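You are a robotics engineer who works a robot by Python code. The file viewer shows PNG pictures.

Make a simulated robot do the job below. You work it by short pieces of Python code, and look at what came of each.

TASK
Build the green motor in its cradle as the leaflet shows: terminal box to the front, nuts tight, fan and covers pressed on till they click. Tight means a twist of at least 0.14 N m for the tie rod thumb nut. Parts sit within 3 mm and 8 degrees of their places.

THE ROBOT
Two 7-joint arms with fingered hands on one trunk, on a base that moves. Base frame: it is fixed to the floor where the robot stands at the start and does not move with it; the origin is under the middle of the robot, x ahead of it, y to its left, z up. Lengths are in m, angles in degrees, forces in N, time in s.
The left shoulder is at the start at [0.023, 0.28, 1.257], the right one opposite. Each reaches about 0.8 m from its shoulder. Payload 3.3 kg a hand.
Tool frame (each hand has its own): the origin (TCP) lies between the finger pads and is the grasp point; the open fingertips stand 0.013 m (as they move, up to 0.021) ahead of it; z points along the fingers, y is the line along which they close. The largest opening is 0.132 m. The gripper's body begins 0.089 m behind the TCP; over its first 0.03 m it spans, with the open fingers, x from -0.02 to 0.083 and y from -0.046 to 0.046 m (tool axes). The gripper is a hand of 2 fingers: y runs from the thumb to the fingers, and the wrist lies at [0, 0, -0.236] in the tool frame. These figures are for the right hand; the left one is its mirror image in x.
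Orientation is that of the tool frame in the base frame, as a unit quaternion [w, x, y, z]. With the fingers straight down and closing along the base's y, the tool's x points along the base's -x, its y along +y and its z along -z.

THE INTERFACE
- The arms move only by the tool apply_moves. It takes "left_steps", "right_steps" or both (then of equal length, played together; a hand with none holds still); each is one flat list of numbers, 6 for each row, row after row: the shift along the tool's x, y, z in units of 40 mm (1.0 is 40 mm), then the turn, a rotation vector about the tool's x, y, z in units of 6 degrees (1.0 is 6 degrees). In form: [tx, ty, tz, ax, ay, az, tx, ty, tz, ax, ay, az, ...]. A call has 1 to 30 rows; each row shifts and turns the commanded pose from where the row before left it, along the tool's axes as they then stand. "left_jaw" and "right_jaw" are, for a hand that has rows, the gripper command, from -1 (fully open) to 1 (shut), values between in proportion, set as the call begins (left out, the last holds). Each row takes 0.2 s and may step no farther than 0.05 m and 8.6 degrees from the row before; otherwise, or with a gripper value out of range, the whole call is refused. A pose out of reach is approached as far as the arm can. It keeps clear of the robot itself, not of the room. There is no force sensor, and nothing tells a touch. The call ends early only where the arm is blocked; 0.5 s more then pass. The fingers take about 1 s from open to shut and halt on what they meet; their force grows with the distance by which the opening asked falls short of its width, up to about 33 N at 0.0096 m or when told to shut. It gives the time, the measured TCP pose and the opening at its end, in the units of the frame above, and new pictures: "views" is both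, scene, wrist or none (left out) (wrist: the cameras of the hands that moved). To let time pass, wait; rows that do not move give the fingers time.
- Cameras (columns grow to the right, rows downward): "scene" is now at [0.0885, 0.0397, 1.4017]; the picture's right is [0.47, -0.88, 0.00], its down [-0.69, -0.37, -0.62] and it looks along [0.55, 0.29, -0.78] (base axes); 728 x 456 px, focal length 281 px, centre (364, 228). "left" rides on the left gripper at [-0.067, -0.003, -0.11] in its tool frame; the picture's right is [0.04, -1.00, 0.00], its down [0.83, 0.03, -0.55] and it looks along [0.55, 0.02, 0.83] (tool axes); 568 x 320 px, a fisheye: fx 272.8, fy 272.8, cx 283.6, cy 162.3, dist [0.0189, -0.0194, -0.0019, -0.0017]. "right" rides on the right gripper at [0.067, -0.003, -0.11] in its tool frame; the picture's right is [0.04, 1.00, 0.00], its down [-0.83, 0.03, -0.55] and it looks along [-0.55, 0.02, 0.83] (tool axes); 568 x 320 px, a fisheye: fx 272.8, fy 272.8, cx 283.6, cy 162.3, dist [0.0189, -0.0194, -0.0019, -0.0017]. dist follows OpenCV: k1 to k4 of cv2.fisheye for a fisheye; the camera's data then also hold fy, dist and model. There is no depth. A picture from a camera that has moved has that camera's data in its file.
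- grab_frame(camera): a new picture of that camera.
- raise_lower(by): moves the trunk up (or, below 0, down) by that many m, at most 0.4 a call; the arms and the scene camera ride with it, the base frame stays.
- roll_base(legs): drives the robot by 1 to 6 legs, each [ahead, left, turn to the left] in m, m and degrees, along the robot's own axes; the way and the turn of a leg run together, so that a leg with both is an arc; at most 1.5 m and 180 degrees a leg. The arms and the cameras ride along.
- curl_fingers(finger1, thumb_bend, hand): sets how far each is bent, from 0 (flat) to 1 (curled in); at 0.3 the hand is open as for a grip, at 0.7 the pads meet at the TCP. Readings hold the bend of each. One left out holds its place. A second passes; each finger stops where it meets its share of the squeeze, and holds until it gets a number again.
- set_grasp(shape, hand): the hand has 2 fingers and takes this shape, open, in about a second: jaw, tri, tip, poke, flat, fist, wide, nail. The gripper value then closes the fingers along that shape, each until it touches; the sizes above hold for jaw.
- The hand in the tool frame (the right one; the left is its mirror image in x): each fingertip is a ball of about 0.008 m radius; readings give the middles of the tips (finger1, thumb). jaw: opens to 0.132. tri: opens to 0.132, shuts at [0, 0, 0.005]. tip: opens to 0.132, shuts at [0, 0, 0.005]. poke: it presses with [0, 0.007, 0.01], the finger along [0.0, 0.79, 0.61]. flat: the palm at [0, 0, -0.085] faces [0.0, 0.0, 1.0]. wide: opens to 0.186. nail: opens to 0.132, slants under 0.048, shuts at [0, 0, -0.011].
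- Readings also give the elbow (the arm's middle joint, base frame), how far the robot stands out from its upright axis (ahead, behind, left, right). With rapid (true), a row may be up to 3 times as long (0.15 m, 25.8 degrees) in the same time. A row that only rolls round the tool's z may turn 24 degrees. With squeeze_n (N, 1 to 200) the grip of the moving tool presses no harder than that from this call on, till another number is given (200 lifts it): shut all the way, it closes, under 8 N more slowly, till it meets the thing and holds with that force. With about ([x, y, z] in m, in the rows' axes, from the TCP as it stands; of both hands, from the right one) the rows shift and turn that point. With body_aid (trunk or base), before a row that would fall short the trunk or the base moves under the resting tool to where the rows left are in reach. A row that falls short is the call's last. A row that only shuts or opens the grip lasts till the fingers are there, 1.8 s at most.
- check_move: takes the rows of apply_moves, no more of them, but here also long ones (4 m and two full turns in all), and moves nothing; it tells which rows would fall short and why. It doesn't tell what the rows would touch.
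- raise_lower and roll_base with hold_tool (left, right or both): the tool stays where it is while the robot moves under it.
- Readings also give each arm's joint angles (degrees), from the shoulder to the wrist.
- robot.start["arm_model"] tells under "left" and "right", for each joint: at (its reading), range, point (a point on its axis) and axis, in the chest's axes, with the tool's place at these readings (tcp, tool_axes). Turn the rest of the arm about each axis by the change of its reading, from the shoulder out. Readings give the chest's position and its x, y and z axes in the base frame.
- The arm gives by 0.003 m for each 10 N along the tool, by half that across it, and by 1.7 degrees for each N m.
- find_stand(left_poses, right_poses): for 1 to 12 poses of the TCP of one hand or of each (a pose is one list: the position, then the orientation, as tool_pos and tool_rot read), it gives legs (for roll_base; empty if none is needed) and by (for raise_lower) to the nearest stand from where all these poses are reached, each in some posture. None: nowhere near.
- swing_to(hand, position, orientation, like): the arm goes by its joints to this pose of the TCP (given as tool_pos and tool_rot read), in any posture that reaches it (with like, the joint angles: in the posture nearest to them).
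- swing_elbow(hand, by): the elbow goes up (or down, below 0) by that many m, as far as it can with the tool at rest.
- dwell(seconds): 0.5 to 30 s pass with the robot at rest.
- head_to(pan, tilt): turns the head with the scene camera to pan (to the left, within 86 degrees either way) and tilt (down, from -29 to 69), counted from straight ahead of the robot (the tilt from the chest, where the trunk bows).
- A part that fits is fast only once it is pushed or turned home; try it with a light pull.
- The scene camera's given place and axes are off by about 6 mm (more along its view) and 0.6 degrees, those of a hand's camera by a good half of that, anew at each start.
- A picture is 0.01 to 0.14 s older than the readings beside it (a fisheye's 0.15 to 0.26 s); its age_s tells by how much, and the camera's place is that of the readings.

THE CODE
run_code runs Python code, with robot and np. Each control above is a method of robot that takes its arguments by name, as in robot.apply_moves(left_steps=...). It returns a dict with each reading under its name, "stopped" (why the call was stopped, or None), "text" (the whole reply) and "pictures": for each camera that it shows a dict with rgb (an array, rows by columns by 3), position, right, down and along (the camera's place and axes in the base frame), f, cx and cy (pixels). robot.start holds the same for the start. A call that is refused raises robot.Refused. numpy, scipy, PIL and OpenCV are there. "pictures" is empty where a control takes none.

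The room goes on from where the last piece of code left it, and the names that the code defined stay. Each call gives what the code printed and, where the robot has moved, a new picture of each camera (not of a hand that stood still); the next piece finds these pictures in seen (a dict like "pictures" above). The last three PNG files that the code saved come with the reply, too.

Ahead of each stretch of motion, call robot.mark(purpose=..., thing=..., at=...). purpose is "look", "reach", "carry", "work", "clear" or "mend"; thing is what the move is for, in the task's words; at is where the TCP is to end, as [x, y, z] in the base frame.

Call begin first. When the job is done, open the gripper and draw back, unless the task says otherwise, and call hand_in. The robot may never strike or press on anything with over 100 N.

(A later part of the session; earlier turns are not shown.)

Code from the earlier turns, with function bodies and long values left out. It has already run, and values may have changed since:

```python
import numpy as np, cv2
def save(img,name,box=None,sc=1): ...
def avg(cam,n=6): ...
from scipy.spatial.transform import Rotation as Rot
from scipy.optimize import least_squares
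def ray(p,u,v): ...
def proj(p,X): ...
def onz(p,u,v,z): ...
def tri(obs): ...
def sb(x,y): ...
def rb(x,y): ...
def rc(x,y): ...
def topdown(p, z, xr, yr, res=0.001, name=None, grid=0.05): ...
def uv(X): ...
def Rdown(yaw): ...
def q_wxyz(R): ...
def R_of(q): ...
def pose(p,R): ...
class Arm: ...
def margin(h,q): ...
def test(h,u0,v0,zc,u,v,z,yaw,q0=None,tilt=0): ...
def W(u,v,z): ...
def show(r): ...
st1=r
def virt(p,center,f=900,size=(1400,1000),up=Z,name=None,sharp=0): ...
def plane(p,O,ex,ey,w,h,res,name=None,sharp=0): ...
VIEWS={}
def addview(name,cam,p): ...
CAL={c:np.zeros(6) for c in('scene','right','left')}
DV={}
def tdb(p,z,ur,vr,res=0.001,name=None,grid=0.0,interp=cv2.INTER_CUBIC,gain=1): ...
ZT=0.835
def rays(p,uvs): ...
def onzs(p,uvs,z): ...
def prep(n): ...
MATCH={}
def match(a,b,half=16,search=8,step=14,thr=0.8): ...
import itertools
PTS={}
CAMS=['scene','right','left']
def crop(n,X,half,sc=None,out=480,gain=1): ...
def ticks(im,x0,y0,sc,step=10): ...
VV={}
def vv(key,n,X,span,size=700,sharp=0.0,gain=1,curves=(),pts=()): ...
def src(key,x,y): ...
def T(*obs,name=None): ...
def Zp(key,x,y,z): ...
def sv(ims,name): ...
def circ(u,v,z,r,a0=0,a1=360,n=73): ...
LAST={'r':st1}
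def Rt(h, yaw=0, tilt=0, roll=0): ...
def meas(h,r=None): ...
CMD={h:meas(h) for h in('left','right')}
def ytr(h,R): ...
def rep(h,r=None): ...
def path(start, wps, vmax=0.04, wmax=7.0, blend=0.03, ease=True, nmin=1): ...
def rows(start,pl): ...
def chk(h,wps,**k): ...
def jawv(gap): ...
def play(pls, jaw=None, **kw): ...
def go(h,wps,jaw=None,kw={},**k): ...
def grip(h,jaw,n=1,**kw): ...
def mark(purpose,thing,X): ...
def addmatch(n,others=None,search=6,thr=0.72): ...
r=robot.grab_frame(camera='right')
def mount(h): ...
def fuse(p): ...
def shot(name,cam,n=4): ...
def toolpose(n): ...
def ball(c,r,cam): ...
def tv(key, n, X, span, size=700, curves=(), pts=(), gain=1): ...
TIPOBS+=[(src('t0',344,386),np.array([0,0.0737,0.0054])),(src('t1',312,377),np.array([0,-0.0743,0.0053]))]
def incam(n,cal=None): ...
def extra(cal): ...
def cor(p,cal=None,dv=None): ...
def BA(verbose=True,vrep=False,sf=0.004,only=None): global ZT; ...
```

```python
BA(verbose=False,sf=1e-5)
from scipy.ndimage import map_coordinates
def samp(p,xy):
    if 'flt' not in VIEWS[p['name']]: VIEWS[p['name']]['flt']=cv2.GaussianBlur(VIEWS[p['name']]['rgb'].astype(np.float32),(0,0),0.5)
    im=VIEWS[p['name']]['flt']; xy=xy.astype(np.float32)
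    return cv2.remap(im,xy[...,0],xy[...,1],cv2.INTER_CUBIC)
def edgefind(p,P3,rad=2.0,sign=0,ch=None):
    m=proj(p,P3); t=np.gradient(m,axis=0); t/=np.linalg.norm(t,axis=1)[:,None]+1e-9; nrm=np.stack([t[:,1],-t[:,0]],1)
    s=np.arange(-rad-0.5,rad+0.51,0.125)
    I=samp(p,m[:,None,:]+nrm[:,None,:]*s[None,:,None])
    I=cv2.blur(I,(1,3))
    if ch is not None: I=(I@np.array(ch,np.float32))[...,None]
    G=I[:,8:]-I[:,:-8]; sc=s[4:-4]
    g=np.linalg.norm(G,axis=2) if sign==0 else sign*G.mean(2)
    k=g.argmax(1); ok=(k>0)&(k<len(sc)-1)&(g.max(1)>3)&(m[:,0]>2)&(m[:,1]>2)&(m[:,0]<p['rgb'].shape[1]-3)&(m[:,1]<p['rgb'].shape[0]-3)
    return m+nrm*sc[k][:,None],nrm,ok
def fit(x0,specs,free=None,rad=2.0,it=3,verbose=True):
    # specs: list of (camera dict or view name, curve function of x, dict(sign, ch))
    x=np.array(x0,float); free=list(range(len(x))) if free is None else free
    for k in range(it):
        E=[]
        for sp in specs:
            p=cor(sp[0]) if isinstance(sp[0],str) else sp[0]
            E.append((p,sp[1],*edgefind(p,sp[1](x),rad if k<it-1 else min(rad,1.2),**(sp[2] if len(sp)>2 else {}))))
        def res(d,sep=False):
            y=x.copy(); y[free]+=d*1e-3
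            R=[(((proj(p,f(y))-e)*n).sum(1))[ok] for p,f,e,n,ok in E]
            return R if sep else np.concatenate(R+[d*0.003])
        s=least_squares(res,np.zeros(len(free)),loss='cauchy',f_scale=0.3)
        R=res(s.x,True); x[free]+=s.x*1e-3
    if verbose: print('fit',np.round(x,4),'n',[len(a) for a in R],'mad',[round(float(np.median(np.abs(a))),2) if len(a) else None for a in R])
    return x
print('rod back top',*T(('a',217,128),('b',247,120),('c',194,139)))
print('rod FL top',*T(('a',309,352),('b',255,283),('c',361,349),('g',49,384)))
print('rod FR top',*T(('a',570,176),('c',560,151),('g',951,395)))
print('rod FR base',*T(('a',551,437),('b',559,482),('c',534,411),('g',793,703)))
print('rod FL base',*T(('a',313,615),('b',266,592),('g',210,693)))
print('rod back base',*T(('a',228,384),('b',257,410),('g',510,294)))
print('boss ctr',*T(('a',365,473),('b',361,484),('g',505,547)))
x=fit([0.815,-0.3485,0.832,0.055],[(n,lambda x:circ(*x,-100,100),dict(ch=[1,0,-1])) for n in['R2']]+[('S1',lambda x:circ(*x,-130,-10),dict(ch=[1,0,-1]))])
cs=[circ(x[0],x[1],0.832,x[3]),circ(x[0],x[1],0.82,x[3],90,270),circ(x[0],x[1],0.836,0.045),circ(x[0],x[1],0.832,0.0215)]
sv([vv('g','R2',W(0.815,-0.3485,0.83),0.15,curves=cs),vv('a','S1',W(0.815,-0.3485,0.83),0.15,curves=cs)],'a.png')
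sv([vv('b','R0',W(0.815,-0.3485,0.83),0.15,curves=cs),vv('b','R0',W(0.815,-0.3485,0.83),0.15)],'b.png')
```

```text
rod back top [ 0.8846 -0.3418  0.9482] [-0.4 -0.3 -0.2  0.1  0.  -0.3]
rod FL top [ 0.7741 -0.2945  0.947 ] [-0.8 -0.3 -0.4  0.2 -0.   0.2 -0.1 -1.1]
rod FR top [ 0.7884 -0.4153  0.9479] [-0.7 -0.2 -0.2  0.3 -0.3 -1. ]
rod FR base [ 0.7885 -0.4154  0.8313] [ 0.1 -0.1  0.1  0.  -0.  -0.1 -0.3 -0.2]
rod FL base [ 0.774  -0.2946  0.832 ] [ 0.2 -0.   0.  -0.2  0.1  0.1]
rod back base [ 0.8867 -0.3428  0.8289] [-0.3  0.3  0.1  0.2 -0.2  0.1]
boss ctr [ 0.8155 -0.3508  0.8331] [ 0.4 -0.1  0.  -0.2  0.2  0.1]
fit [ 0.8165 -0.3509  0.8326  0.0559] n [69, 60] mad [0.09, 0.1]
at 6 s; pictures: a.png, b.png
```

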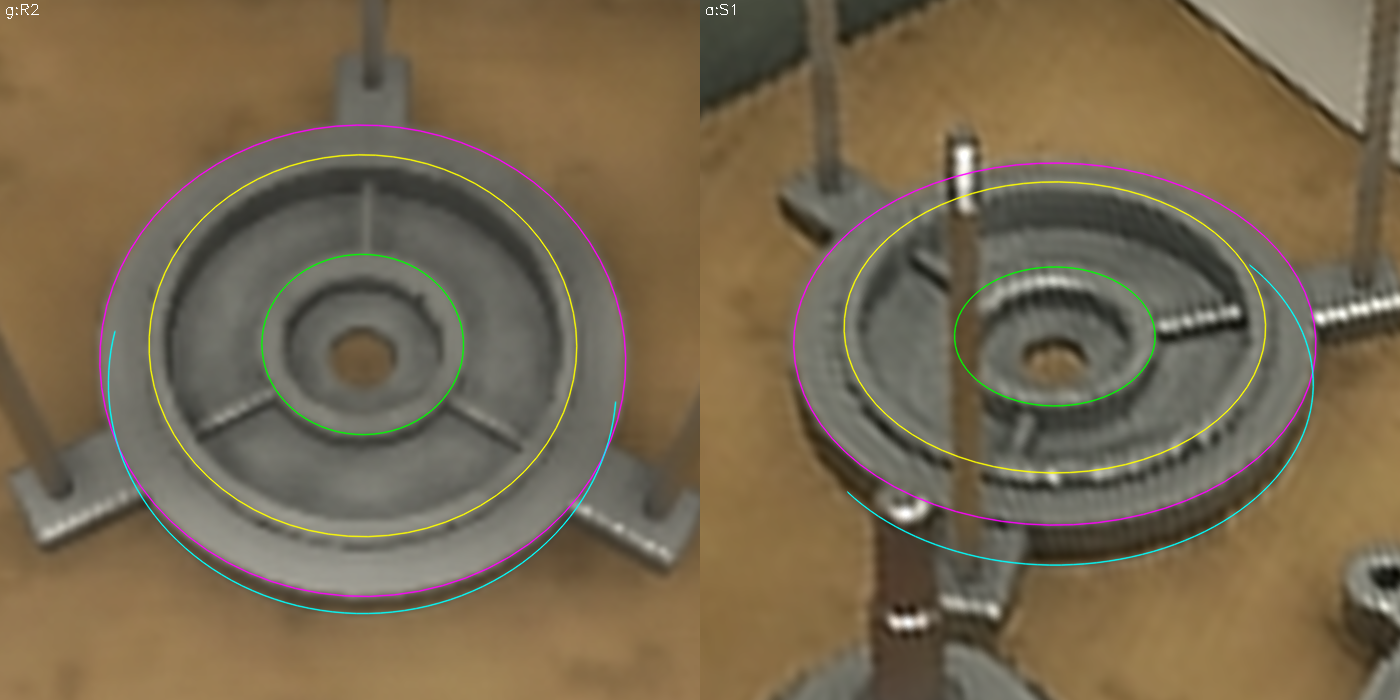

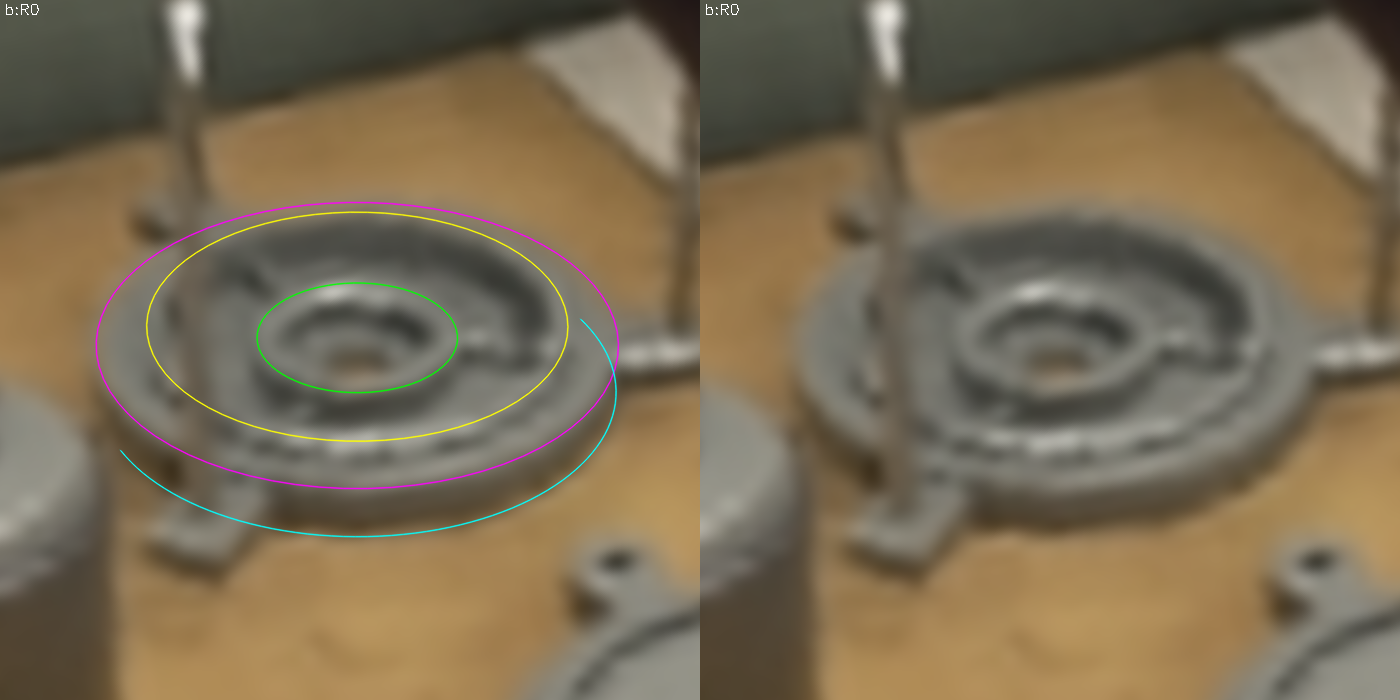

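```python
def sync(h,w=0.6,src=None):
    p,R=src if src is not None else meas(h); cp,cR=CMD[h]
    CMD[h]=(cp+w*(p-cp),cR*Rot.from_rotvec(w*(cR.inv()*R).as_rotvec()))
sync('right',0.85,toolpose('R2'))
SH=np.array([0.816,-0.3508]); R=Rt('right',6.8,6)
tip=0.009
def at(h,u,v,z,R,off): return W(u,v,z)-R.apply(off)
wps=[(at('right',*SH,0.972,R,[0,0,tip]),R),(at('right',*SH,0.848,R,[0,0,tip]),R)]
chk('right',wps+[(at('right',*SH,0.828,R,[0,0,tip]),R)])
r=go('right',wps,jaw=jawv(0.124),vmax=0.025,blend=0.015)
shot('R3','right',4)
save(VIEWS['R3']['rgb'][::-1,::-1],'a.png',None,2.6)
```

```text
7 rows: every row is in reach
right fingertips at the last pose, as now bent (base frame): [[0.85, -0.07, 0.831], [0.904, -0.208, 0.831]]
right t 9.1 stop None uvz [ 0.8145 -0.3525  0.8578] ytr [6.71 6.27 0.11] err mm [-0.6 -1.6  0.8] deg [ 0.12 -0.27  0.09] gap 0.1216 tips [[0.0001, 0.0692, 0.0053], [-0.0002, -0.0709, 0.0035]] q [90.5, 18.6, -128.1, 46.1, -54.2, 21.8, 30.1]
at 9 s; pictures: scene, right, a.png
```

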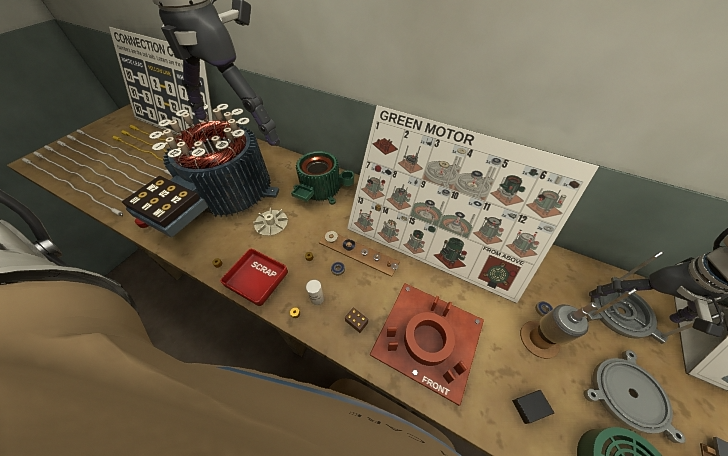

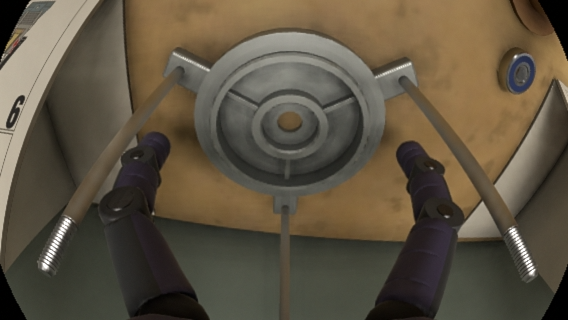

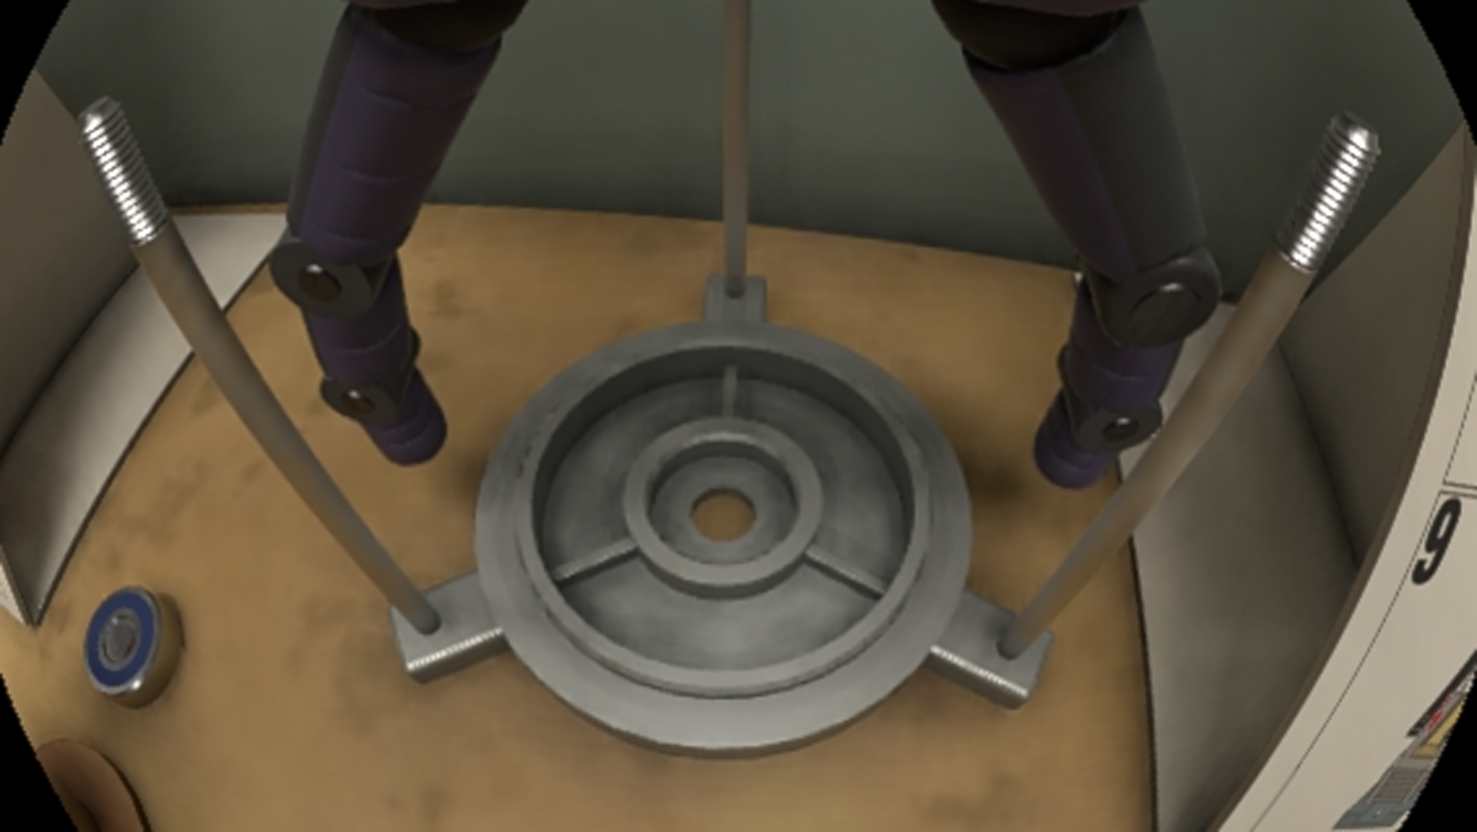

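```python
addmatch('R3',search=5); BA(sf=1e-5)
x=fit([0.816,-0.3508,0.832,0.056],[('R3',lambda x:circ(*x,-105,105),dict(ch=[1,0,-1])),('R2',lambda x:circ(*x,-100,100),dict(ch=[1,0,-1])),('S1',lambda x:circ(*x,-130,-10),dict(ch=[1,0,-1]))])
SH=x[:2].copy()
xh=fit([*SH,0.824,0.007],[('R3',lambda x:circ(*x,100,260),dict(ch=[1,0,-1])),('R2',lambda x:circ(*x,100,260),dict(ch=[1,0,-1]))],free=[2,3])
tp,tR=toolpose('R3'); print('tool',uv(tp),ytr('right',tR),'shield in tool',tR.inv().apply(W(*SH,0.828)-tp))
sv([tdb(cor('R3'),0.832,(SH[0]-0.085,SH[0]+0.085),(SH[1]-0.085,SH[1]+0.085),0.00017,None,0.01)],'a.png')
cs=[circ(*SH,0.832,0.056),circ(*SH,0.836,0.046),circ(*SH,0.832,0.0215),circ(*SH,0.832,0.0165)]
sv([vv('g','R3',W(*SH,0.83),0.13,size=1000,curves=cs)],'b.png')
```

```text
S0 0; R0 4; L0 0; S1 7; R1 6; L1 0; R2 35; S2 21; cost 592.4279318025712 tips [ 0.4  0.4  0.8 -0.1 -0.3 -1.5 -0.3  0.4]
scene [-4.08  6.74  1.98] [-0.07 -0.15 -0.09] [ 0.1 -0. ] +- [0.9  0.96 0.88] [0.1 0.1 0.1] [0.1 0. ]
right [-0.41 -0.64 -6.22] [ 0.21 -0.13 -0.07] [-0. -0.] +- [0.41 0.36 0.57] [0.07 0.07 0.07] [0. 0.]
left [-0.44  1.57 -2.89] [ 0.14  0.44 -0.09] [0. 0.] +- [0.43 0.42 0.56] [0.1  0.09 0.09] [0. 0.]
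ZT 0.8199426436896177 0.6251180425597427
L0 [ 0.1  0.2 -0.3] [ 0.01  0.1  -0.1 ] | L1 [0.2 0.1 0.5] [-0.02 -0.04  0.03] | R0 [-0.  -0.9 -0.7] [-0.01  0.02 -0.01] | R1 [0.3 0.9 0.5] [-0.01  0.02 -0.01] | R2 [-0.2 -0.2 -0.4] [ 0.04 -0.    0.01] | R3 [-0.4  0.2  0.2] [-0.   -0.01  0.  ] | S0 [0.6 0.5 0.8] [-0.01 -0.01  0.02] | S1 [-0.2 -0.3  0.1] [ 0.01  0.   -0.02] | S2 [-0.4 -0.3  0.2] [-0.02 -0.01 -0.02] | 
fit [ 0.8158 -0.3506  0.8325  0.056 ] n [69, 69, 61] mad [0.2, 0.19, 0.21]
fit [ 0.8158 -0.3506  0.8245  0.0072] n [73, 73] mad [0.2, 0.32]
tool [ 0.8154 -0.3525  0.8581] [6.7  6.28 0.17] shield in tool [0.0027 0.002  0.03  ]
at 9 s; pictures: a.png, b.png
```

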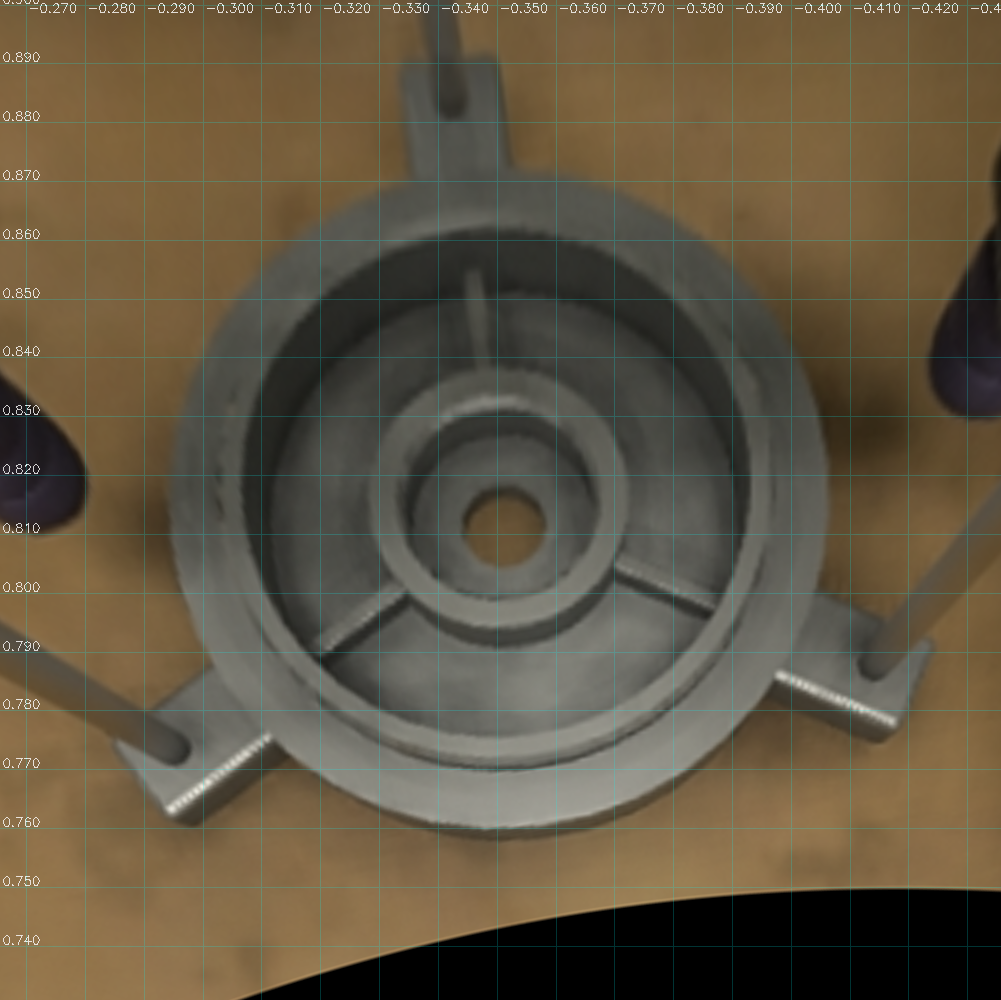

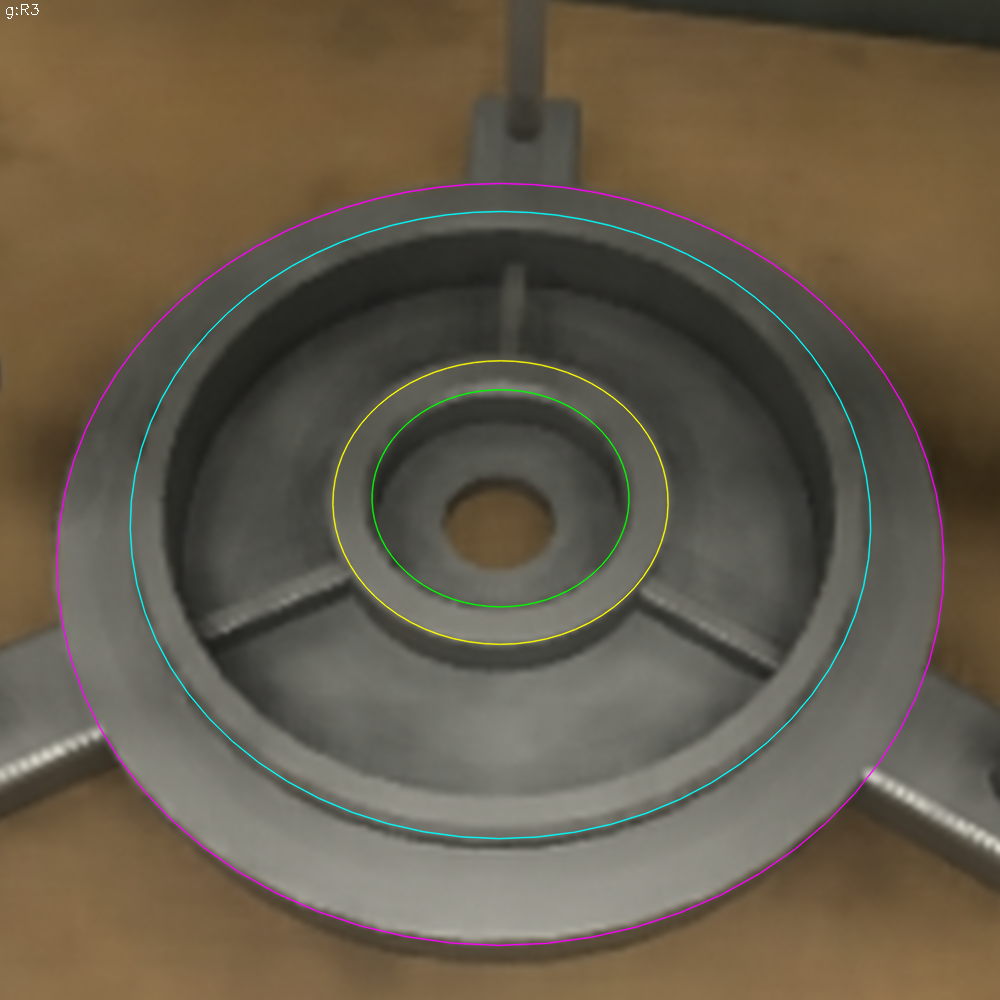

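```python
for c in CAMS: CAL[c]=CAL[c][:6].copy()
from scipy.sparse import lil_matrix
FIXED=set()
def BA(verbose=True,vrep=False,only=None,nfev=20):
    global ZT
    alln=sorted({v for k in MATCH for v in k}|{o[0] for l in PTS.values() for o in l})
    vn=alln if only is None else [n for n in only]
    g=19 if only is None else 0
    def unpack(x):
        dv=dict(DV); dv.update({n:x[g+6*i:g+6+6*i]*1e-3 for i,n in enumerate(vn)})
        if only is not None: return CAL,dv,ZT
        return {c:x[6*i:6*i+6]*1e-3 for i,c in enumerate(CAMS)},dv,0.82+x[18]*1e-3
    MM={k:m[np.linspace(0,len(m)-1,min(len(m),80)).astype(int)] for k,m in MATCH.items() if k[0] in vn or k[1] in vn}
    PP={k:l for k,l in PTS.items() if any(o[0] in vn for o in l)}
    used=sorted({v for k in MM for v in k}|{o[0] for l in PP.values() for o in l})
    cache={}
    def memo(key,f):
        if key not in cache:
            if len(cache)>20000: cache.clear()
            cache[key]=f()
        return cache[key]
    def res(x,rep=False):
        cal,dv,z=unpack(x); K={n:(n,cal[VIEWS[n]['cam']].tobytes(),dv.get(n,np.zeros(6)).tobytes()) for n in used}
        P={n:memo(K[n],lambda:cor(n,cal[VIEWS[n]['cam']],dv.get(n,np.zeros(6)))) for n in used}; R=[]
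        for (a,b),m in MM.items():
            def f():
                Xa=onzs(P[a],m[:,:2],z);Xb=onzs(P[b],m[:,2:],z)
                da=np.linalg.norm(Xa-P[a]['position'],axis=1);db=np.linalg.norm(Xb-P[b]['position'],axis=1)
                sg=np.hypot(da**2/(P[a]['position'][2]-z),db**2/(P[b]['position'][2]-z))/275*0.15+0.00005
                return ((Xa-Xb)[:,:2]/sg[:,None]*min(1,(20/len(m))**.5)).ravel(),np.median(np.linalg.norm((Xa-Xb)[:,:2],axis=1))
            e,md=memo((K[a],K[b],z),f); R.append(e)
            if rep: print(a,b,len(m),'%.2f'%(md*1e3),end=' | ')
        for n,l in PP.items():
            def f():
                X,_=tri([(P[v],a,b) for v,a,b in l]); return np.concatenate([(proj(P[v],X)-[a,b])/0.35 for v,a,b in l])
            R.append(memo((n,)+tuple(K[o[0]] for o in l),f))
        for n in vn:
            sd=(0.0011,0.15) if VIEWS[n]['cam']=='scene' else (0.0005,0.1)
            R.append(dv[n]/np.r_[[sd[0]]*3,[np.radians(sd[1])]*3])
        if only is None:
            for c in CAMS: R.append(cal[c]/np.r_[[0.007 if c=='scene' else 0.004]*3,[np.radians(0.7 if c=='scene' else 0.4)]*3])
            R.append(memo(('ex',cal['left'].tobytes(),cal['right'].tobytes()),lambda:extra(cal)))
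        return np.concatenate(R)
    x0=np.concatenate(([CAL[c]*1e3 for c in CAMS]+[[(ZT-0.82)*1e3]] if only is None else [])+[DV.get(n,np.zeros(6))*1e3 for n in vn])
    s=least_squares(res,x0,loss='soft_l1',f_scale=2.5,max_nfev=nfev,diff_step=None,ftol=1e-5)
    cal,dv,z=unpack(s.x); CAL.update(cal); DV.update(dv); ZT=z
    if verbose:
        sd=np.sqrt(np.diag(np.linalg.inv(s.jac.T@s.jac)))
        if vrep: res(s.x,True); print()
        if only is None:
            print('cost',s.cost,'tips',np.round(extra(cal)*.8,1))
            for i,c in enumerate(CAMS): print(c,np.round(cal[c][:3]*1e3,2),np.round(np.degrees(cal[c][3:6]),2),'+-',np.round(sd[6*i:6*i+3],2),np.round(np.degrees(sd[6*i+3:6*i+6]/1e3),2))
            print('ZT',z,sd[18])
        for n in vn[-14:]: print(n,np.round(dv[n][:3]*1e3,1),np.round(np.degrees(dv[n][3:]),2),end=' | ')
        print()
BA()
x=fit([0.816,-0.3508,0.832,0.056],[('R3',lambda x:circ(*x,-105,105),dict(ch=[1,0,-1])),('R2',lambda x:circ(*x,-100,100),dict(ch=[1,0,-1])),('S1',lambda x:circ(*x,-130,-10),dict(ch=[1,0,-1]))])
SH=x[:2].copy()
sync('right',0.9,toolpose('R3'))
R=Rt('right',6.8,6)
tgt=at('right',*SH,ZT+0.0087,R,[0,-0.0006,0.0047])
print(uv(tgt),uv(CMD['right'][0]))
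r=go('right',[(tgt,R)],vmax=0.01)
r=grip('right',1.0,squeeze_n=25)
shot('R4','right',4)
save(VIEWS['R4']['rgb'][::-1,::-1],'a.png',None,2.6)
```

```text
cost 328.0839610454469 tips [-0.4  0.1 -0.3 -0.1 -0.6 -0.7 -0.5  1. ]
scene [-3.79  0.96  4.25] [-0.53 -0.18 -0.03] +- [0.9  0.97 0.86] [0.1 0.1 0.1]
right [ 0.22 -0.53 -6.03] [ 0.23 -0.13 -0.02] +- [0.4  0.36 0.56] [0.07 0.07 0.07]
left [-0.05  1.   -2.81] [ 0.06  0.36 -0.07] +- [0.44 0.41 0.58] [0.1  0.09 0.08]
ZT 0.8204861809261006 0.6274674739904689
L0 [ 0.1 -0.  -0.3] [ 0.04  0.12 -0.1 ] | L1 [ 0.6 -0.1  0.3] [-0.02 -0.01  0.03] | R0 [ 0.1 -0.8 -0.7] [-0.05  0.01 -0.05] | R1 [0.3 1.  0.6] [ 0.02 -0.   -0.05] | R2 [ 0.1 -0.4 -0.4] [ 0.04  0.04 -0.  ] | R3 [-0.1  0.3  0.3] [ 0.   -0.01  0.1 ] | S0 [ 0.5  0.2 -0.1] [ 0.03 -0.    0.01] | S1 [-0.3  0.2  0.1] [ 0.    0.   -0.02] | S2 [-0.3 -0.3  0.2] [-0.06 -0.01  0.  ] | 
fit [ 0.8156 -0.3495  0.8326  0.0559] n [69, 69, 61] mad [0.19, 0.16, 0.09]
[ 0.815  -0.349   0.8339] [ 0.8154 -0.3521  0.8579]
right t 10.3 stop None uvz [ 0.8151 -0.3497  0.8346] ytr [6.82 6.05 0.08] err mm [ 0.  -0.7  0.7] deg [ 0.08 -0.05 -0.02] gap 0.1216 tips [[0.0001, 0.0692, 0.0053], [-0.0002, -0.0709, 0.0035]] q [86.5, 16.3, -129.1, 41.0, -51.9, 23.2, 29.5]
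right t 11.2 stop None uvz [ 0.8145 -0.3467  0.8339] ytr [ 6.69  5.98 -0.18] err mm [-0.6  2.3  0. ] deg [-0.16  0.02  0.11] gap 0.1081 tips [[-0.0001, 0.0605, 0.0051], [0.0004, -0.068, 0.0042]] q [86.5, 16.3, -129.0, 41.0, -51.8, 23.3, 29.4]
at 11 s; pictures: scene, right, a.png
```

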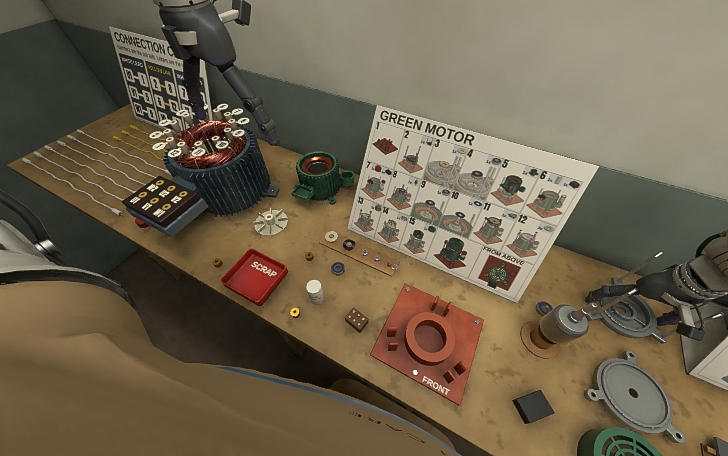

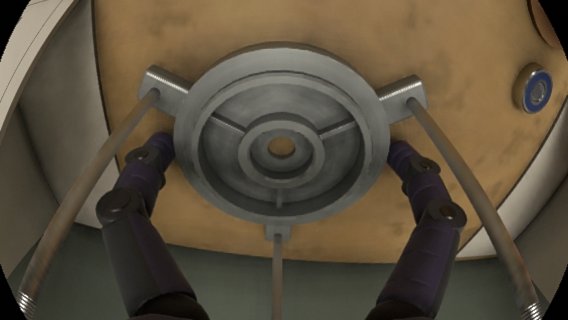

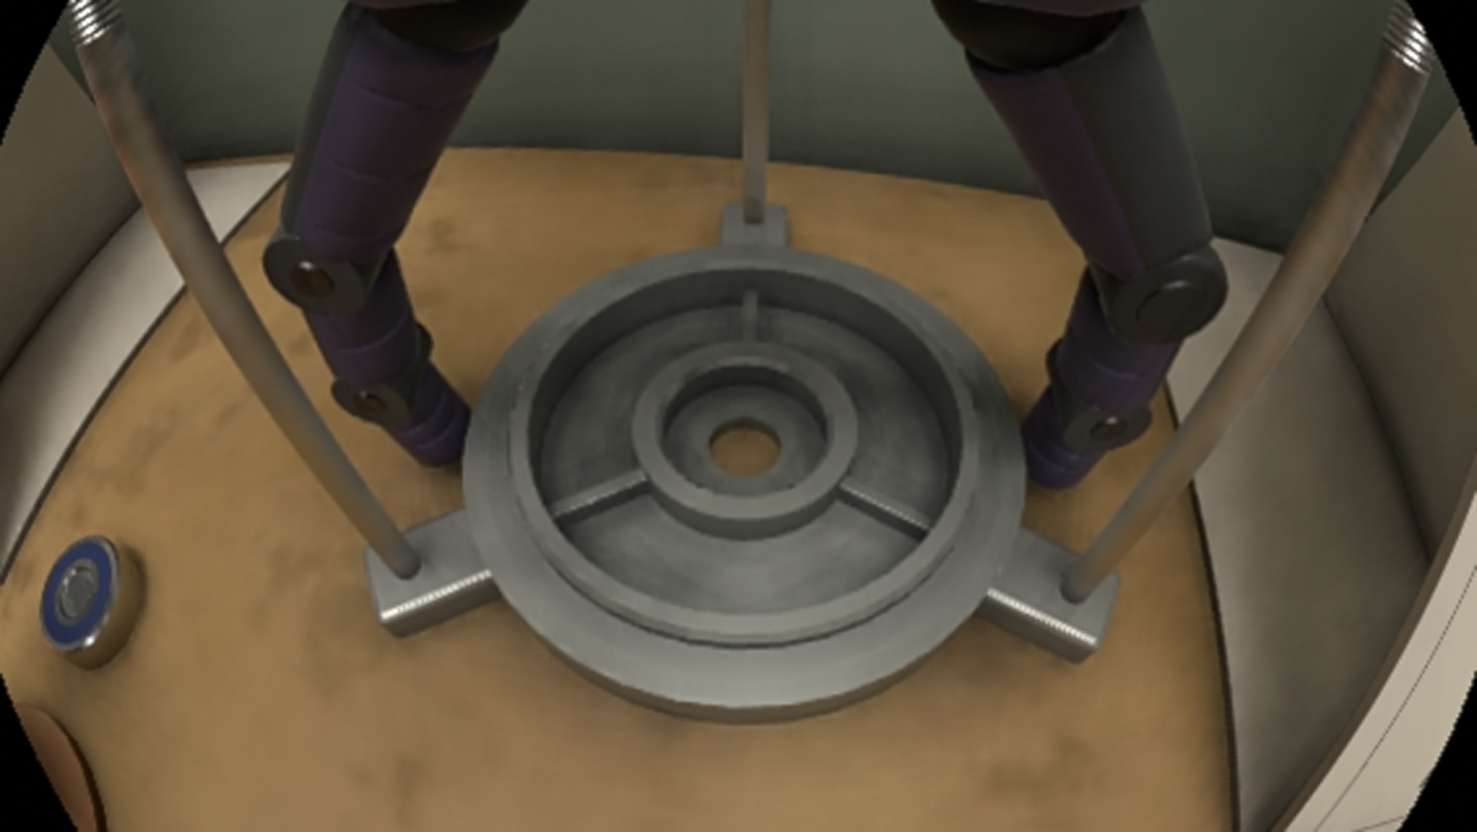

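```python
r=robot.grab_frame(camera='right'); p=r['pictures']['right']; t,R=meas('right')
print(R.inv().apply(p['position']-t), uv(p['position']))
print(LAST['r']['text'])
prep('R4')
for a in['R2','R3','S2']: print(match(a,'R4',search=6),end=' ')
BA(only=['R4'],vrep=True)
tp,tR=toolpose('R4'); print(uv(tp),ytr('right',tR))
x=fit([0.816,-0.3508,0.8325,0.056],[('R4',lambda x:circ(*x,-75,75),dict(ch=[1,0,-1]))],free=[0,1],rad=4)
```

```text
[ 0.0682 -0.0036 -0.1097] [ 0.7362 -0.3599  0.9359]
t: 11.2
left_tool_pos: [0.504, 0.5211, 1.1545]
left_tool_rot: [-0.001, -0.123, 0.992, -0.001]
left_finger_gap: 0.1318
left_shape: jaw
left_bend: [0.3, 0.3]
left_fingertips: [[-0.0002, 0.074, 0.0054], [0.0005, -0.0749, 0.0053]]
left_joint angles: [-14.6, 146.6, 16.9, 107.3, -60.2, 47.6, -132.2]
left_elbow: [0.2792, 0.4924, 1.4839]
right_tool_pos: [0.8749, -0.1348, 0.8339]
right_tool_rot: [0.051, -0.182, 0.982, 0.011]
right_finger_gap: 0.1081
right_shape: jaw
right_bend: [0.38, 0.36]
right_fingertips: [[-0.0001, 0.0605, 0.0051], [0.0004, -0.068, 0.0042]]
right_joint angles: [86.5, 16.3, -129.0, 41.0, -51.8, 23.3, 29.4]
right_elbow: [0.6537, -0.2102, 1.2159]
right joints allow a turn about the tool's z of: [160.0, -210.0]
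trunk travel left (down, up): [-0.538, 0.223]
robot x, y, heading: [0.2706, 0.0421, 14.1]
stands out: [0.568, 0.296, 0.507, 0.412]
chest position: [0.2809, 0.0478, 1.2533]
chest axes: [[0.9692, 0.2459, -0.0164], [-0.2459, 0.9693, -0.0007], [0.0158, 0.0047, 0.9999]]
head pan, tilt: [27.8, 51.4]
40 48 13 R2 R4 40 0.44 | R3 R4 48 0.40 | S2 R4 13 0.69 | 
R4 [-1.1 -0.6 -1.4] [-0.01  0.05  0.15] | 
[ 0.8131 -0.3481  0.8345] [ 6.73  6.01 -0.26]
fit [ 0.816  -0.3495  0.8325  0.056 ] n [66] mad [0.09]
at 11 s; pictures: none, as the robot has not moved
```

```python
cr=fit([0.567,-0.0117,0.857,0.030,0.045],[(n,lambda x:circ(x[0],x[1],x[2],x[3],-70,70)) for n in['S1','S2','R0','R1','S0']]+[(n,lambda x:circ(x[0],x[1],x[2],x[4],110,250)) for n in['S1','S2','R0','S0']]+[('L1',lambda x:circ(x[0],x[1],x[2],x[3],200,340)),('L1',lambda x:circ(x[0],x[1],x[2],x[4],30,150))])
for k in PTS: print(k,uv(tri([(cor(v),a,b) for v,a,b in PTS[k]])[0]))
mark('carry','lower end shield with tie rods',W(0.567,-0.012,0.871))
p,R=CMD['right']
r=go('right',[(p+[0,0,0.035],R)],vmax=0.009)
shot('R5','right',3)
save(VIEWS['R5']['rgb'][::-1,::-1],'a.png',None,2)
```

```text
fit [ 0.567  -0.0108  0.8598  0.0297  0.045 ] n [73, 73, 73, 73, 68, 73, 73, 73, 73, 73, 73] mad [0.08, 0.08, 0.08, 0.07, 0.08, 0.07, 0.07, 0.07, 0.07, 0.17, 0.07]
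sBL [0.6499 0.0642 0.8302]
sBR [ 0.6487 -0.0877  0.8302]
sF [ 0.5031 -0.0106  0.8305]
right t 12.9 stop None uvz [ 0.8137 -0.3485  0.866 ] ytr [ 6.92  6.07 -0.03] err mm [-1.3  0.5 -2.9] deg [-0.04 -0.07 -0.12] gap 0.1012 tips [[0.0002, 0.0578, 0.0052], [0.0009, -0.0636, 0.0047]] q [91.5, 18.9, -127.0, 47.1, -55.9, 21.6, 29.6]
at 13 s; pictures: scene, right, a.png
```

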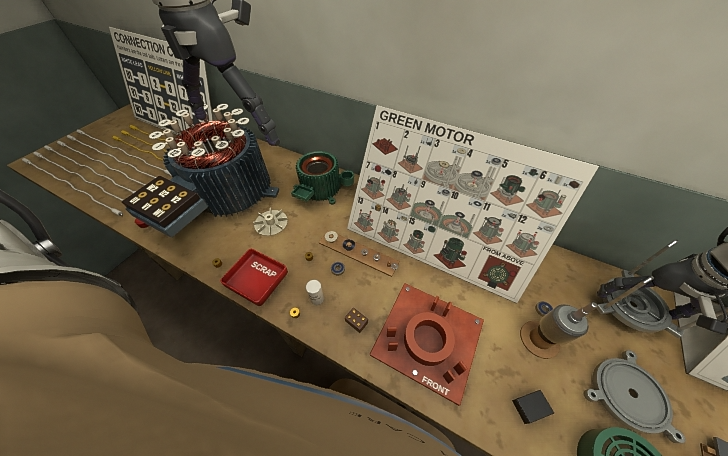

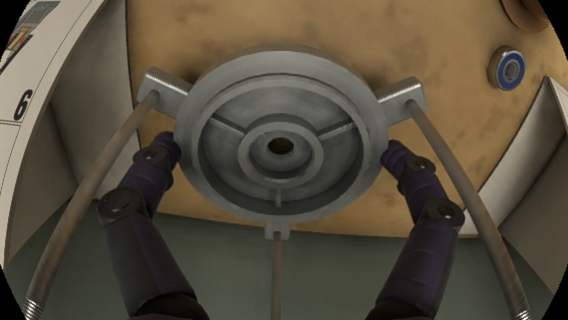

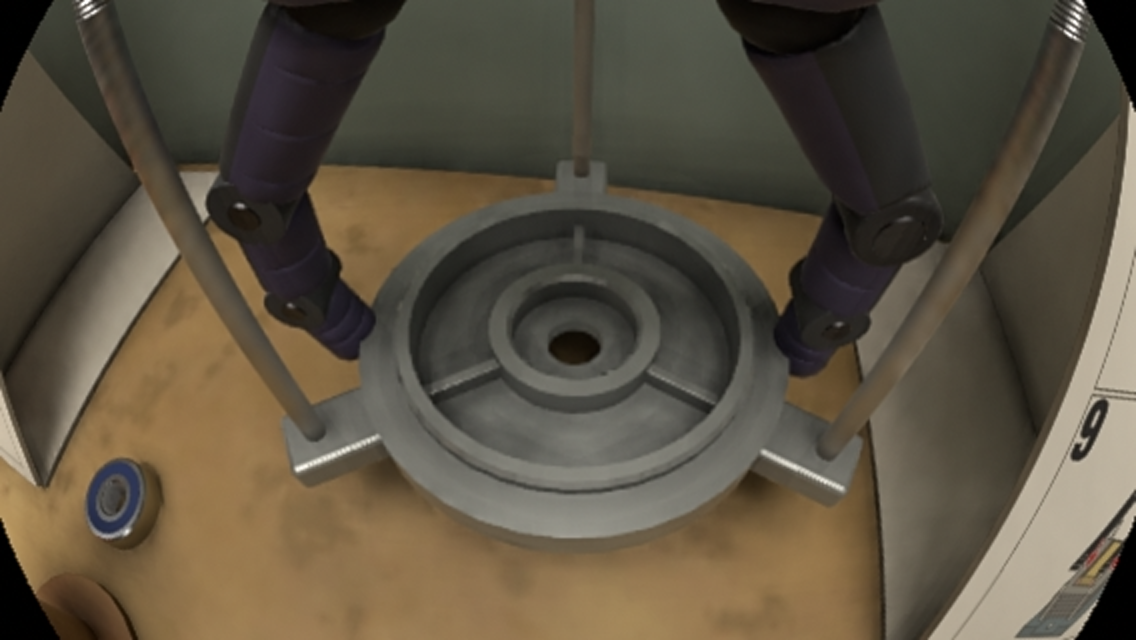

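```python
def lcirc(P,R,z,r,a0=0,a1=360,n=73,c=(0,0)):
    a=np.radians(np.linspace(a0,a1,n)); return P+R.apply(np.stack([c[0]+r*np.cos(a),c[1]+r*np.sin(a),np.full(n,z)],1))
def lline(P,R,A,B,n=25): return P+R.apply(np.linspace(A,B,n))
RB=Rot.from_euler('z',14.3,degrees=True)
def ob(x): return W(*x[:3]),RB*Rot.from_rotvec([x[3],x[4],0])*Rot.from_euler('z',x[5])
def pol(r,a,z): return np.array([r*np.cos(np.radians(a)),r*np.sin(np.radians(a)),z])
def rodedge(p,P,R,c,z0,z1,r,side,n=25):
    L=lline(P,R,[c[0],c[1],z0],[c[0],c[1],z1],n); ax=R.apply([0,0,1]); e=np.cross(ax,L-p['position']); e/=np.linalg.norm(e,axis=1)[:,None]
    d=p['position']-L; d-=np.outer(d@ax,ax); dd=np.linalg.norm(d,axis=1)[:,None]; s=r/dd
    return L+r*(side*e*np.sqrt(1-s*s)+d/dd*s)
def shspecs(n):
    p=cor(n); sp=[(n,lambda x:lcirc(*ob(x),0.012,0.056,20,60),{}),(n,lambda x:lcirc(*ob(x),0.012,0.056,-60,-20),{}),(n,lambda x:lcirc(*ob(x),0.016,0.0428,-70,70),{}),(n,lambda x:lcirc(*ob(x),0.012,0.0218,140,220),{})]
    for a in(0,120,240):
        for s in(-1,1): sp.append((n,lambda x,a=a,s=s:rodedge(p,*ob(x),pol(0.07,a,0),0.015,0.095,0.0025,s),{}))
    return sp
for n,dz in(('R4',0),('R5',0.030)):
    x=fit([0.816,-0.3495,0.8205+dz,0,0,np.radians(6.8)],shspecs(n),rad=3,it=5)
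    tp,tR=toolpose(n); print(n,'tilt',np.degrees(x[3:]),'in tool',tR.inv().apply(ob(x)[0]-tp))
    cs=[s[1](x) for s in shspecs(n)]
    globals()['im'+n]=vv('g',n,ob(x)[0]+[0,0,0.02],0.2,size=700,curves=cs,gain=1.3)
sv([imR4,imR5],'a.png')
sv([tv('t',n,[0,s*0.058,0],0.06,gain=1.8) for n,s in(('R4',1),('R5',1))],'b.png')
sv([tv('t',n,[0,s*0.062,0],0.06,gain=1.8) for n,s in(('R4',-1),('R5',-1))],'c.png')
```

```text
fit [ 0.8155 -0.3496  0.8209  0.001  -0.0006  0.1227] n [73, 73, 54, 73, 7, 17, 0, 25, 25, 3] mad [0.08, 0.07, 0.94, 0.17, 1.15, 0.17, None, 0.09, 0.54, 1.16]
R4 tilt [ 0.0595 -0.0322  7.0313] in tool [-0.0008 -0.0018  0.0138]
fit [ 0.814  -0.351   0.8526 -0.0026 -0.0243  0.1211] n [73, 73, 73, 73, 11, 17, 11, 7, 6, 9] mad [0.11, 0.15, 0.16, 0.16, 1.11, 0.13, 0.86, 0.61, 0.27, 0.58]
R5 tilt [-0.1465 -1.3946  6.9384] in tool [ 0.0023 -0.0022  0.0132]
at 13 s; pictures: a.png, b.png, c.png
```

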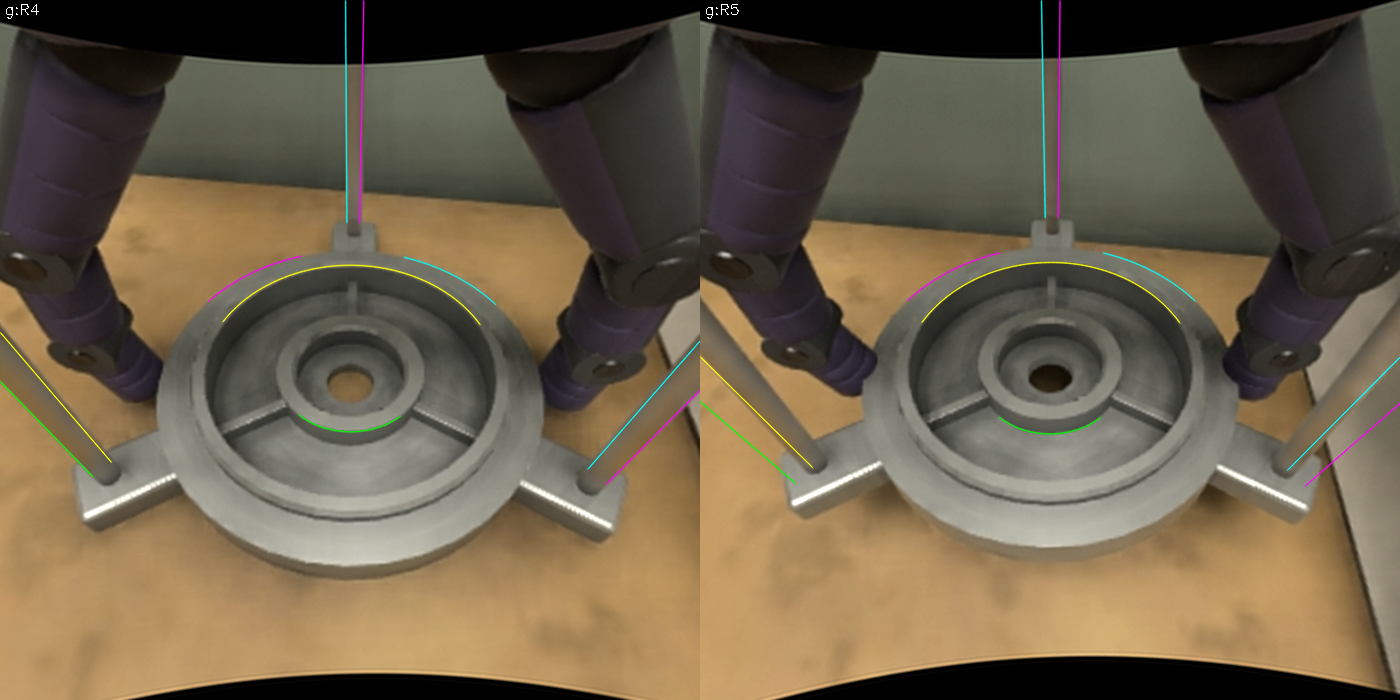

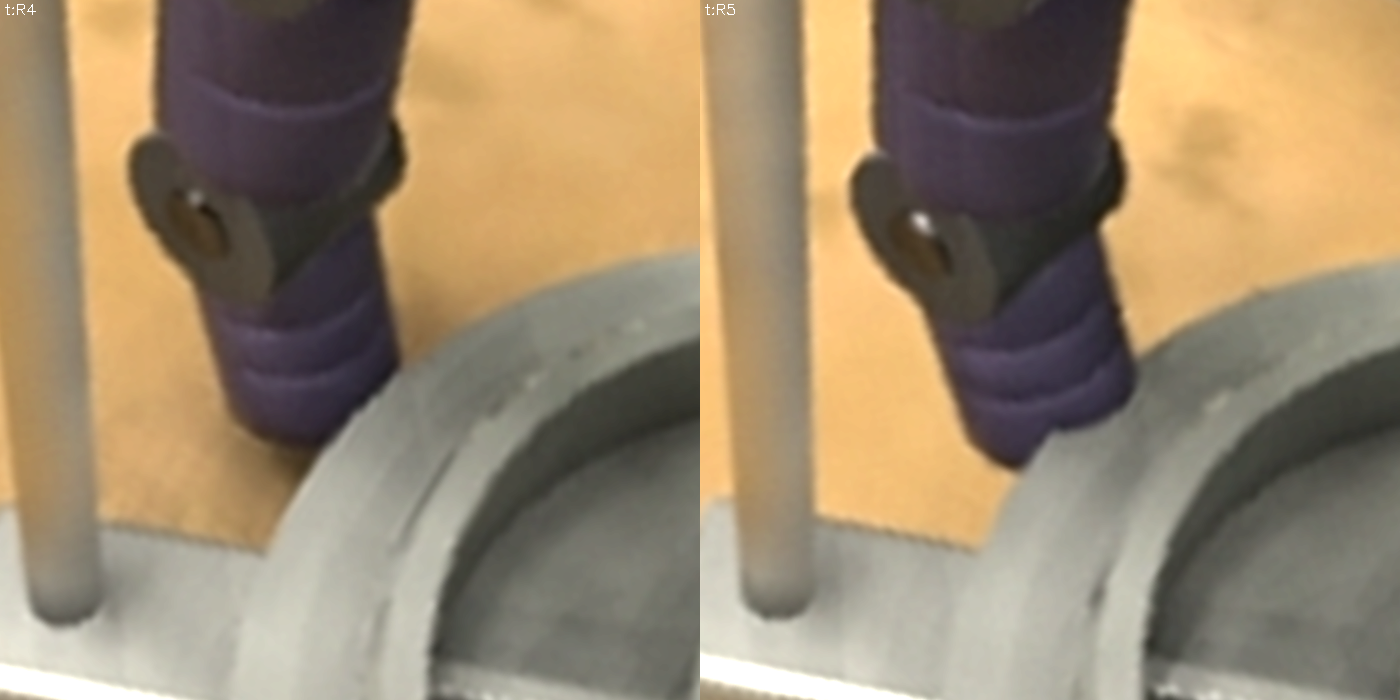

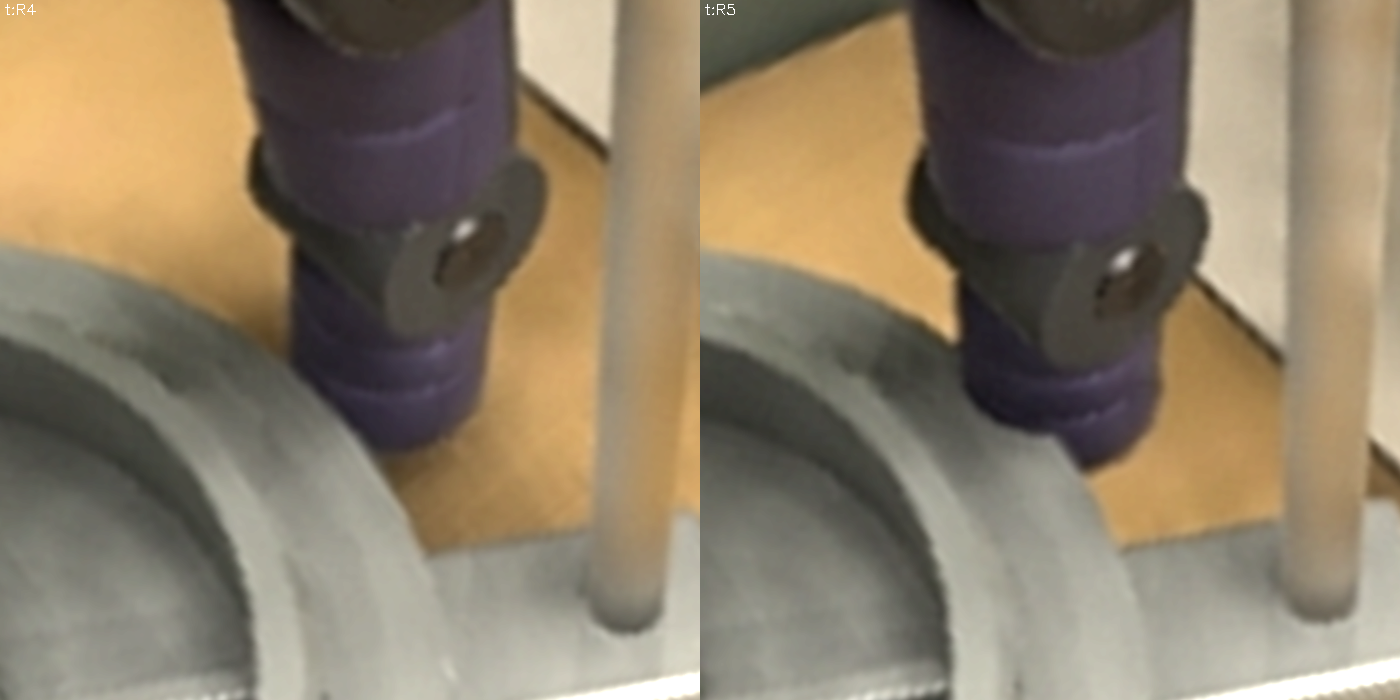

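```python
def rot180(x,y,sc): return (567-((x+.5)/sc-.5),319-((y+.5)/sc-.5))
def pnp(n,mp,ip,x0,free=range(6),prior=None):
    p=cor(n) if isinstance(n,str) else n; x0=np.array(x0,float); free=list(free)
    def f(d):
        x=x0.copy(); x[free]+=d*1e-3; P,R=ob(x); return (proj(p,P+R.apply(mp))-ip).ravel()
    s=least_squares(f,np.zeros(len(free))); x=x0.copy(); x[free]+=s.x*1e-3; print('pnp',x[:3],np.degrees(x[3:]),np.round(s.fun,1)); return x
mp=np.array([pol(0.07,120,0.012),pol(0.07,240,0.012),pol(0.07,0,0.012),[0,0,0.004],pol(0.07,120,0.108),pol(0.07,240,0.108)])
i4=np.array([rot180(*a,2.6) for a in[(405,567),(1074,592),(753,217),(744,449),(98,33),(1405,65)]])
i5=np.array([rot180(*a,2) for a in[(313,432),(831,449),(581,171),(574,347),(92,10),(1070,37)]])
x4=np.array([0.8158,-0.3495,0.8205,0,0,np.radians(6.9)])
# model points re-derived from R4 along the rays
P,R=ob(x4); p=cor('R4'); mp2=[]
for m,i in zip(mp,i4):
    X=P+R.apply(m); d=ray(p,*i)
    if m[2]>0.05:
        ax=R.apply([0,0,1]); A=np.stack([d,-ax],1); t=np.linalg.lstsq(A,X-p['position'],rcond=None)[0]; Y=p['position']+t[0]*d
    else: Y=onz(p,*i,X[2])
    mp2.append(R.inv().apply(Y-P))
mp2=np.array(mp2); print(mp2-mp)
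x5=pnp('R5',mp2,i5,x4+[0,0,0.03,0,0,0])
for n,x in(('R4',x4),('R5',x5)):
    tp,tR=toolpose(n); print(n,'in tool',tR.inv().apply(ob(x)[0]-tp), 'grip pts in shield',ob(x)[1].inv().apply(tp+tR.apply(VIEWS[n]['read']['right_fingertips'])-ob(x)[0]))
```

```text
[[-0.0008 -0.0004  0.    ]
 [-0.0014  0.001   0.    ]
 [-0.0017 -0.0002  0.    ]
 [-0.0007  0.0001  0.    ]
 [-0.0001  0.0001  0.0042]
 [-0.0001 -0.0001  0.0034]]
pnp [ 0.8178 -0.3508  0.8517] [-0.3925  1.3234  7.2358] [-0.6 -0.8  0.9 -0.9  0.3  0.1 -0.4  1.1 -0.1  0.2 -0.1  0.3]
R4 in tool [-0.0011 -0.0018  0.0142] grip pts in shield [[-0.0018  0.0622  0.0092]
 [-0.0027 -0.0663  0.0095]]
R5 in tool [-0.0014 -0.0025  0.0146] grip pts in shield [[-0.0024  0.0603  0.0093]
 [-0.0039 -0.0611  0.0093]]
at 13 s; pictures: none, as the robot has not moved
```

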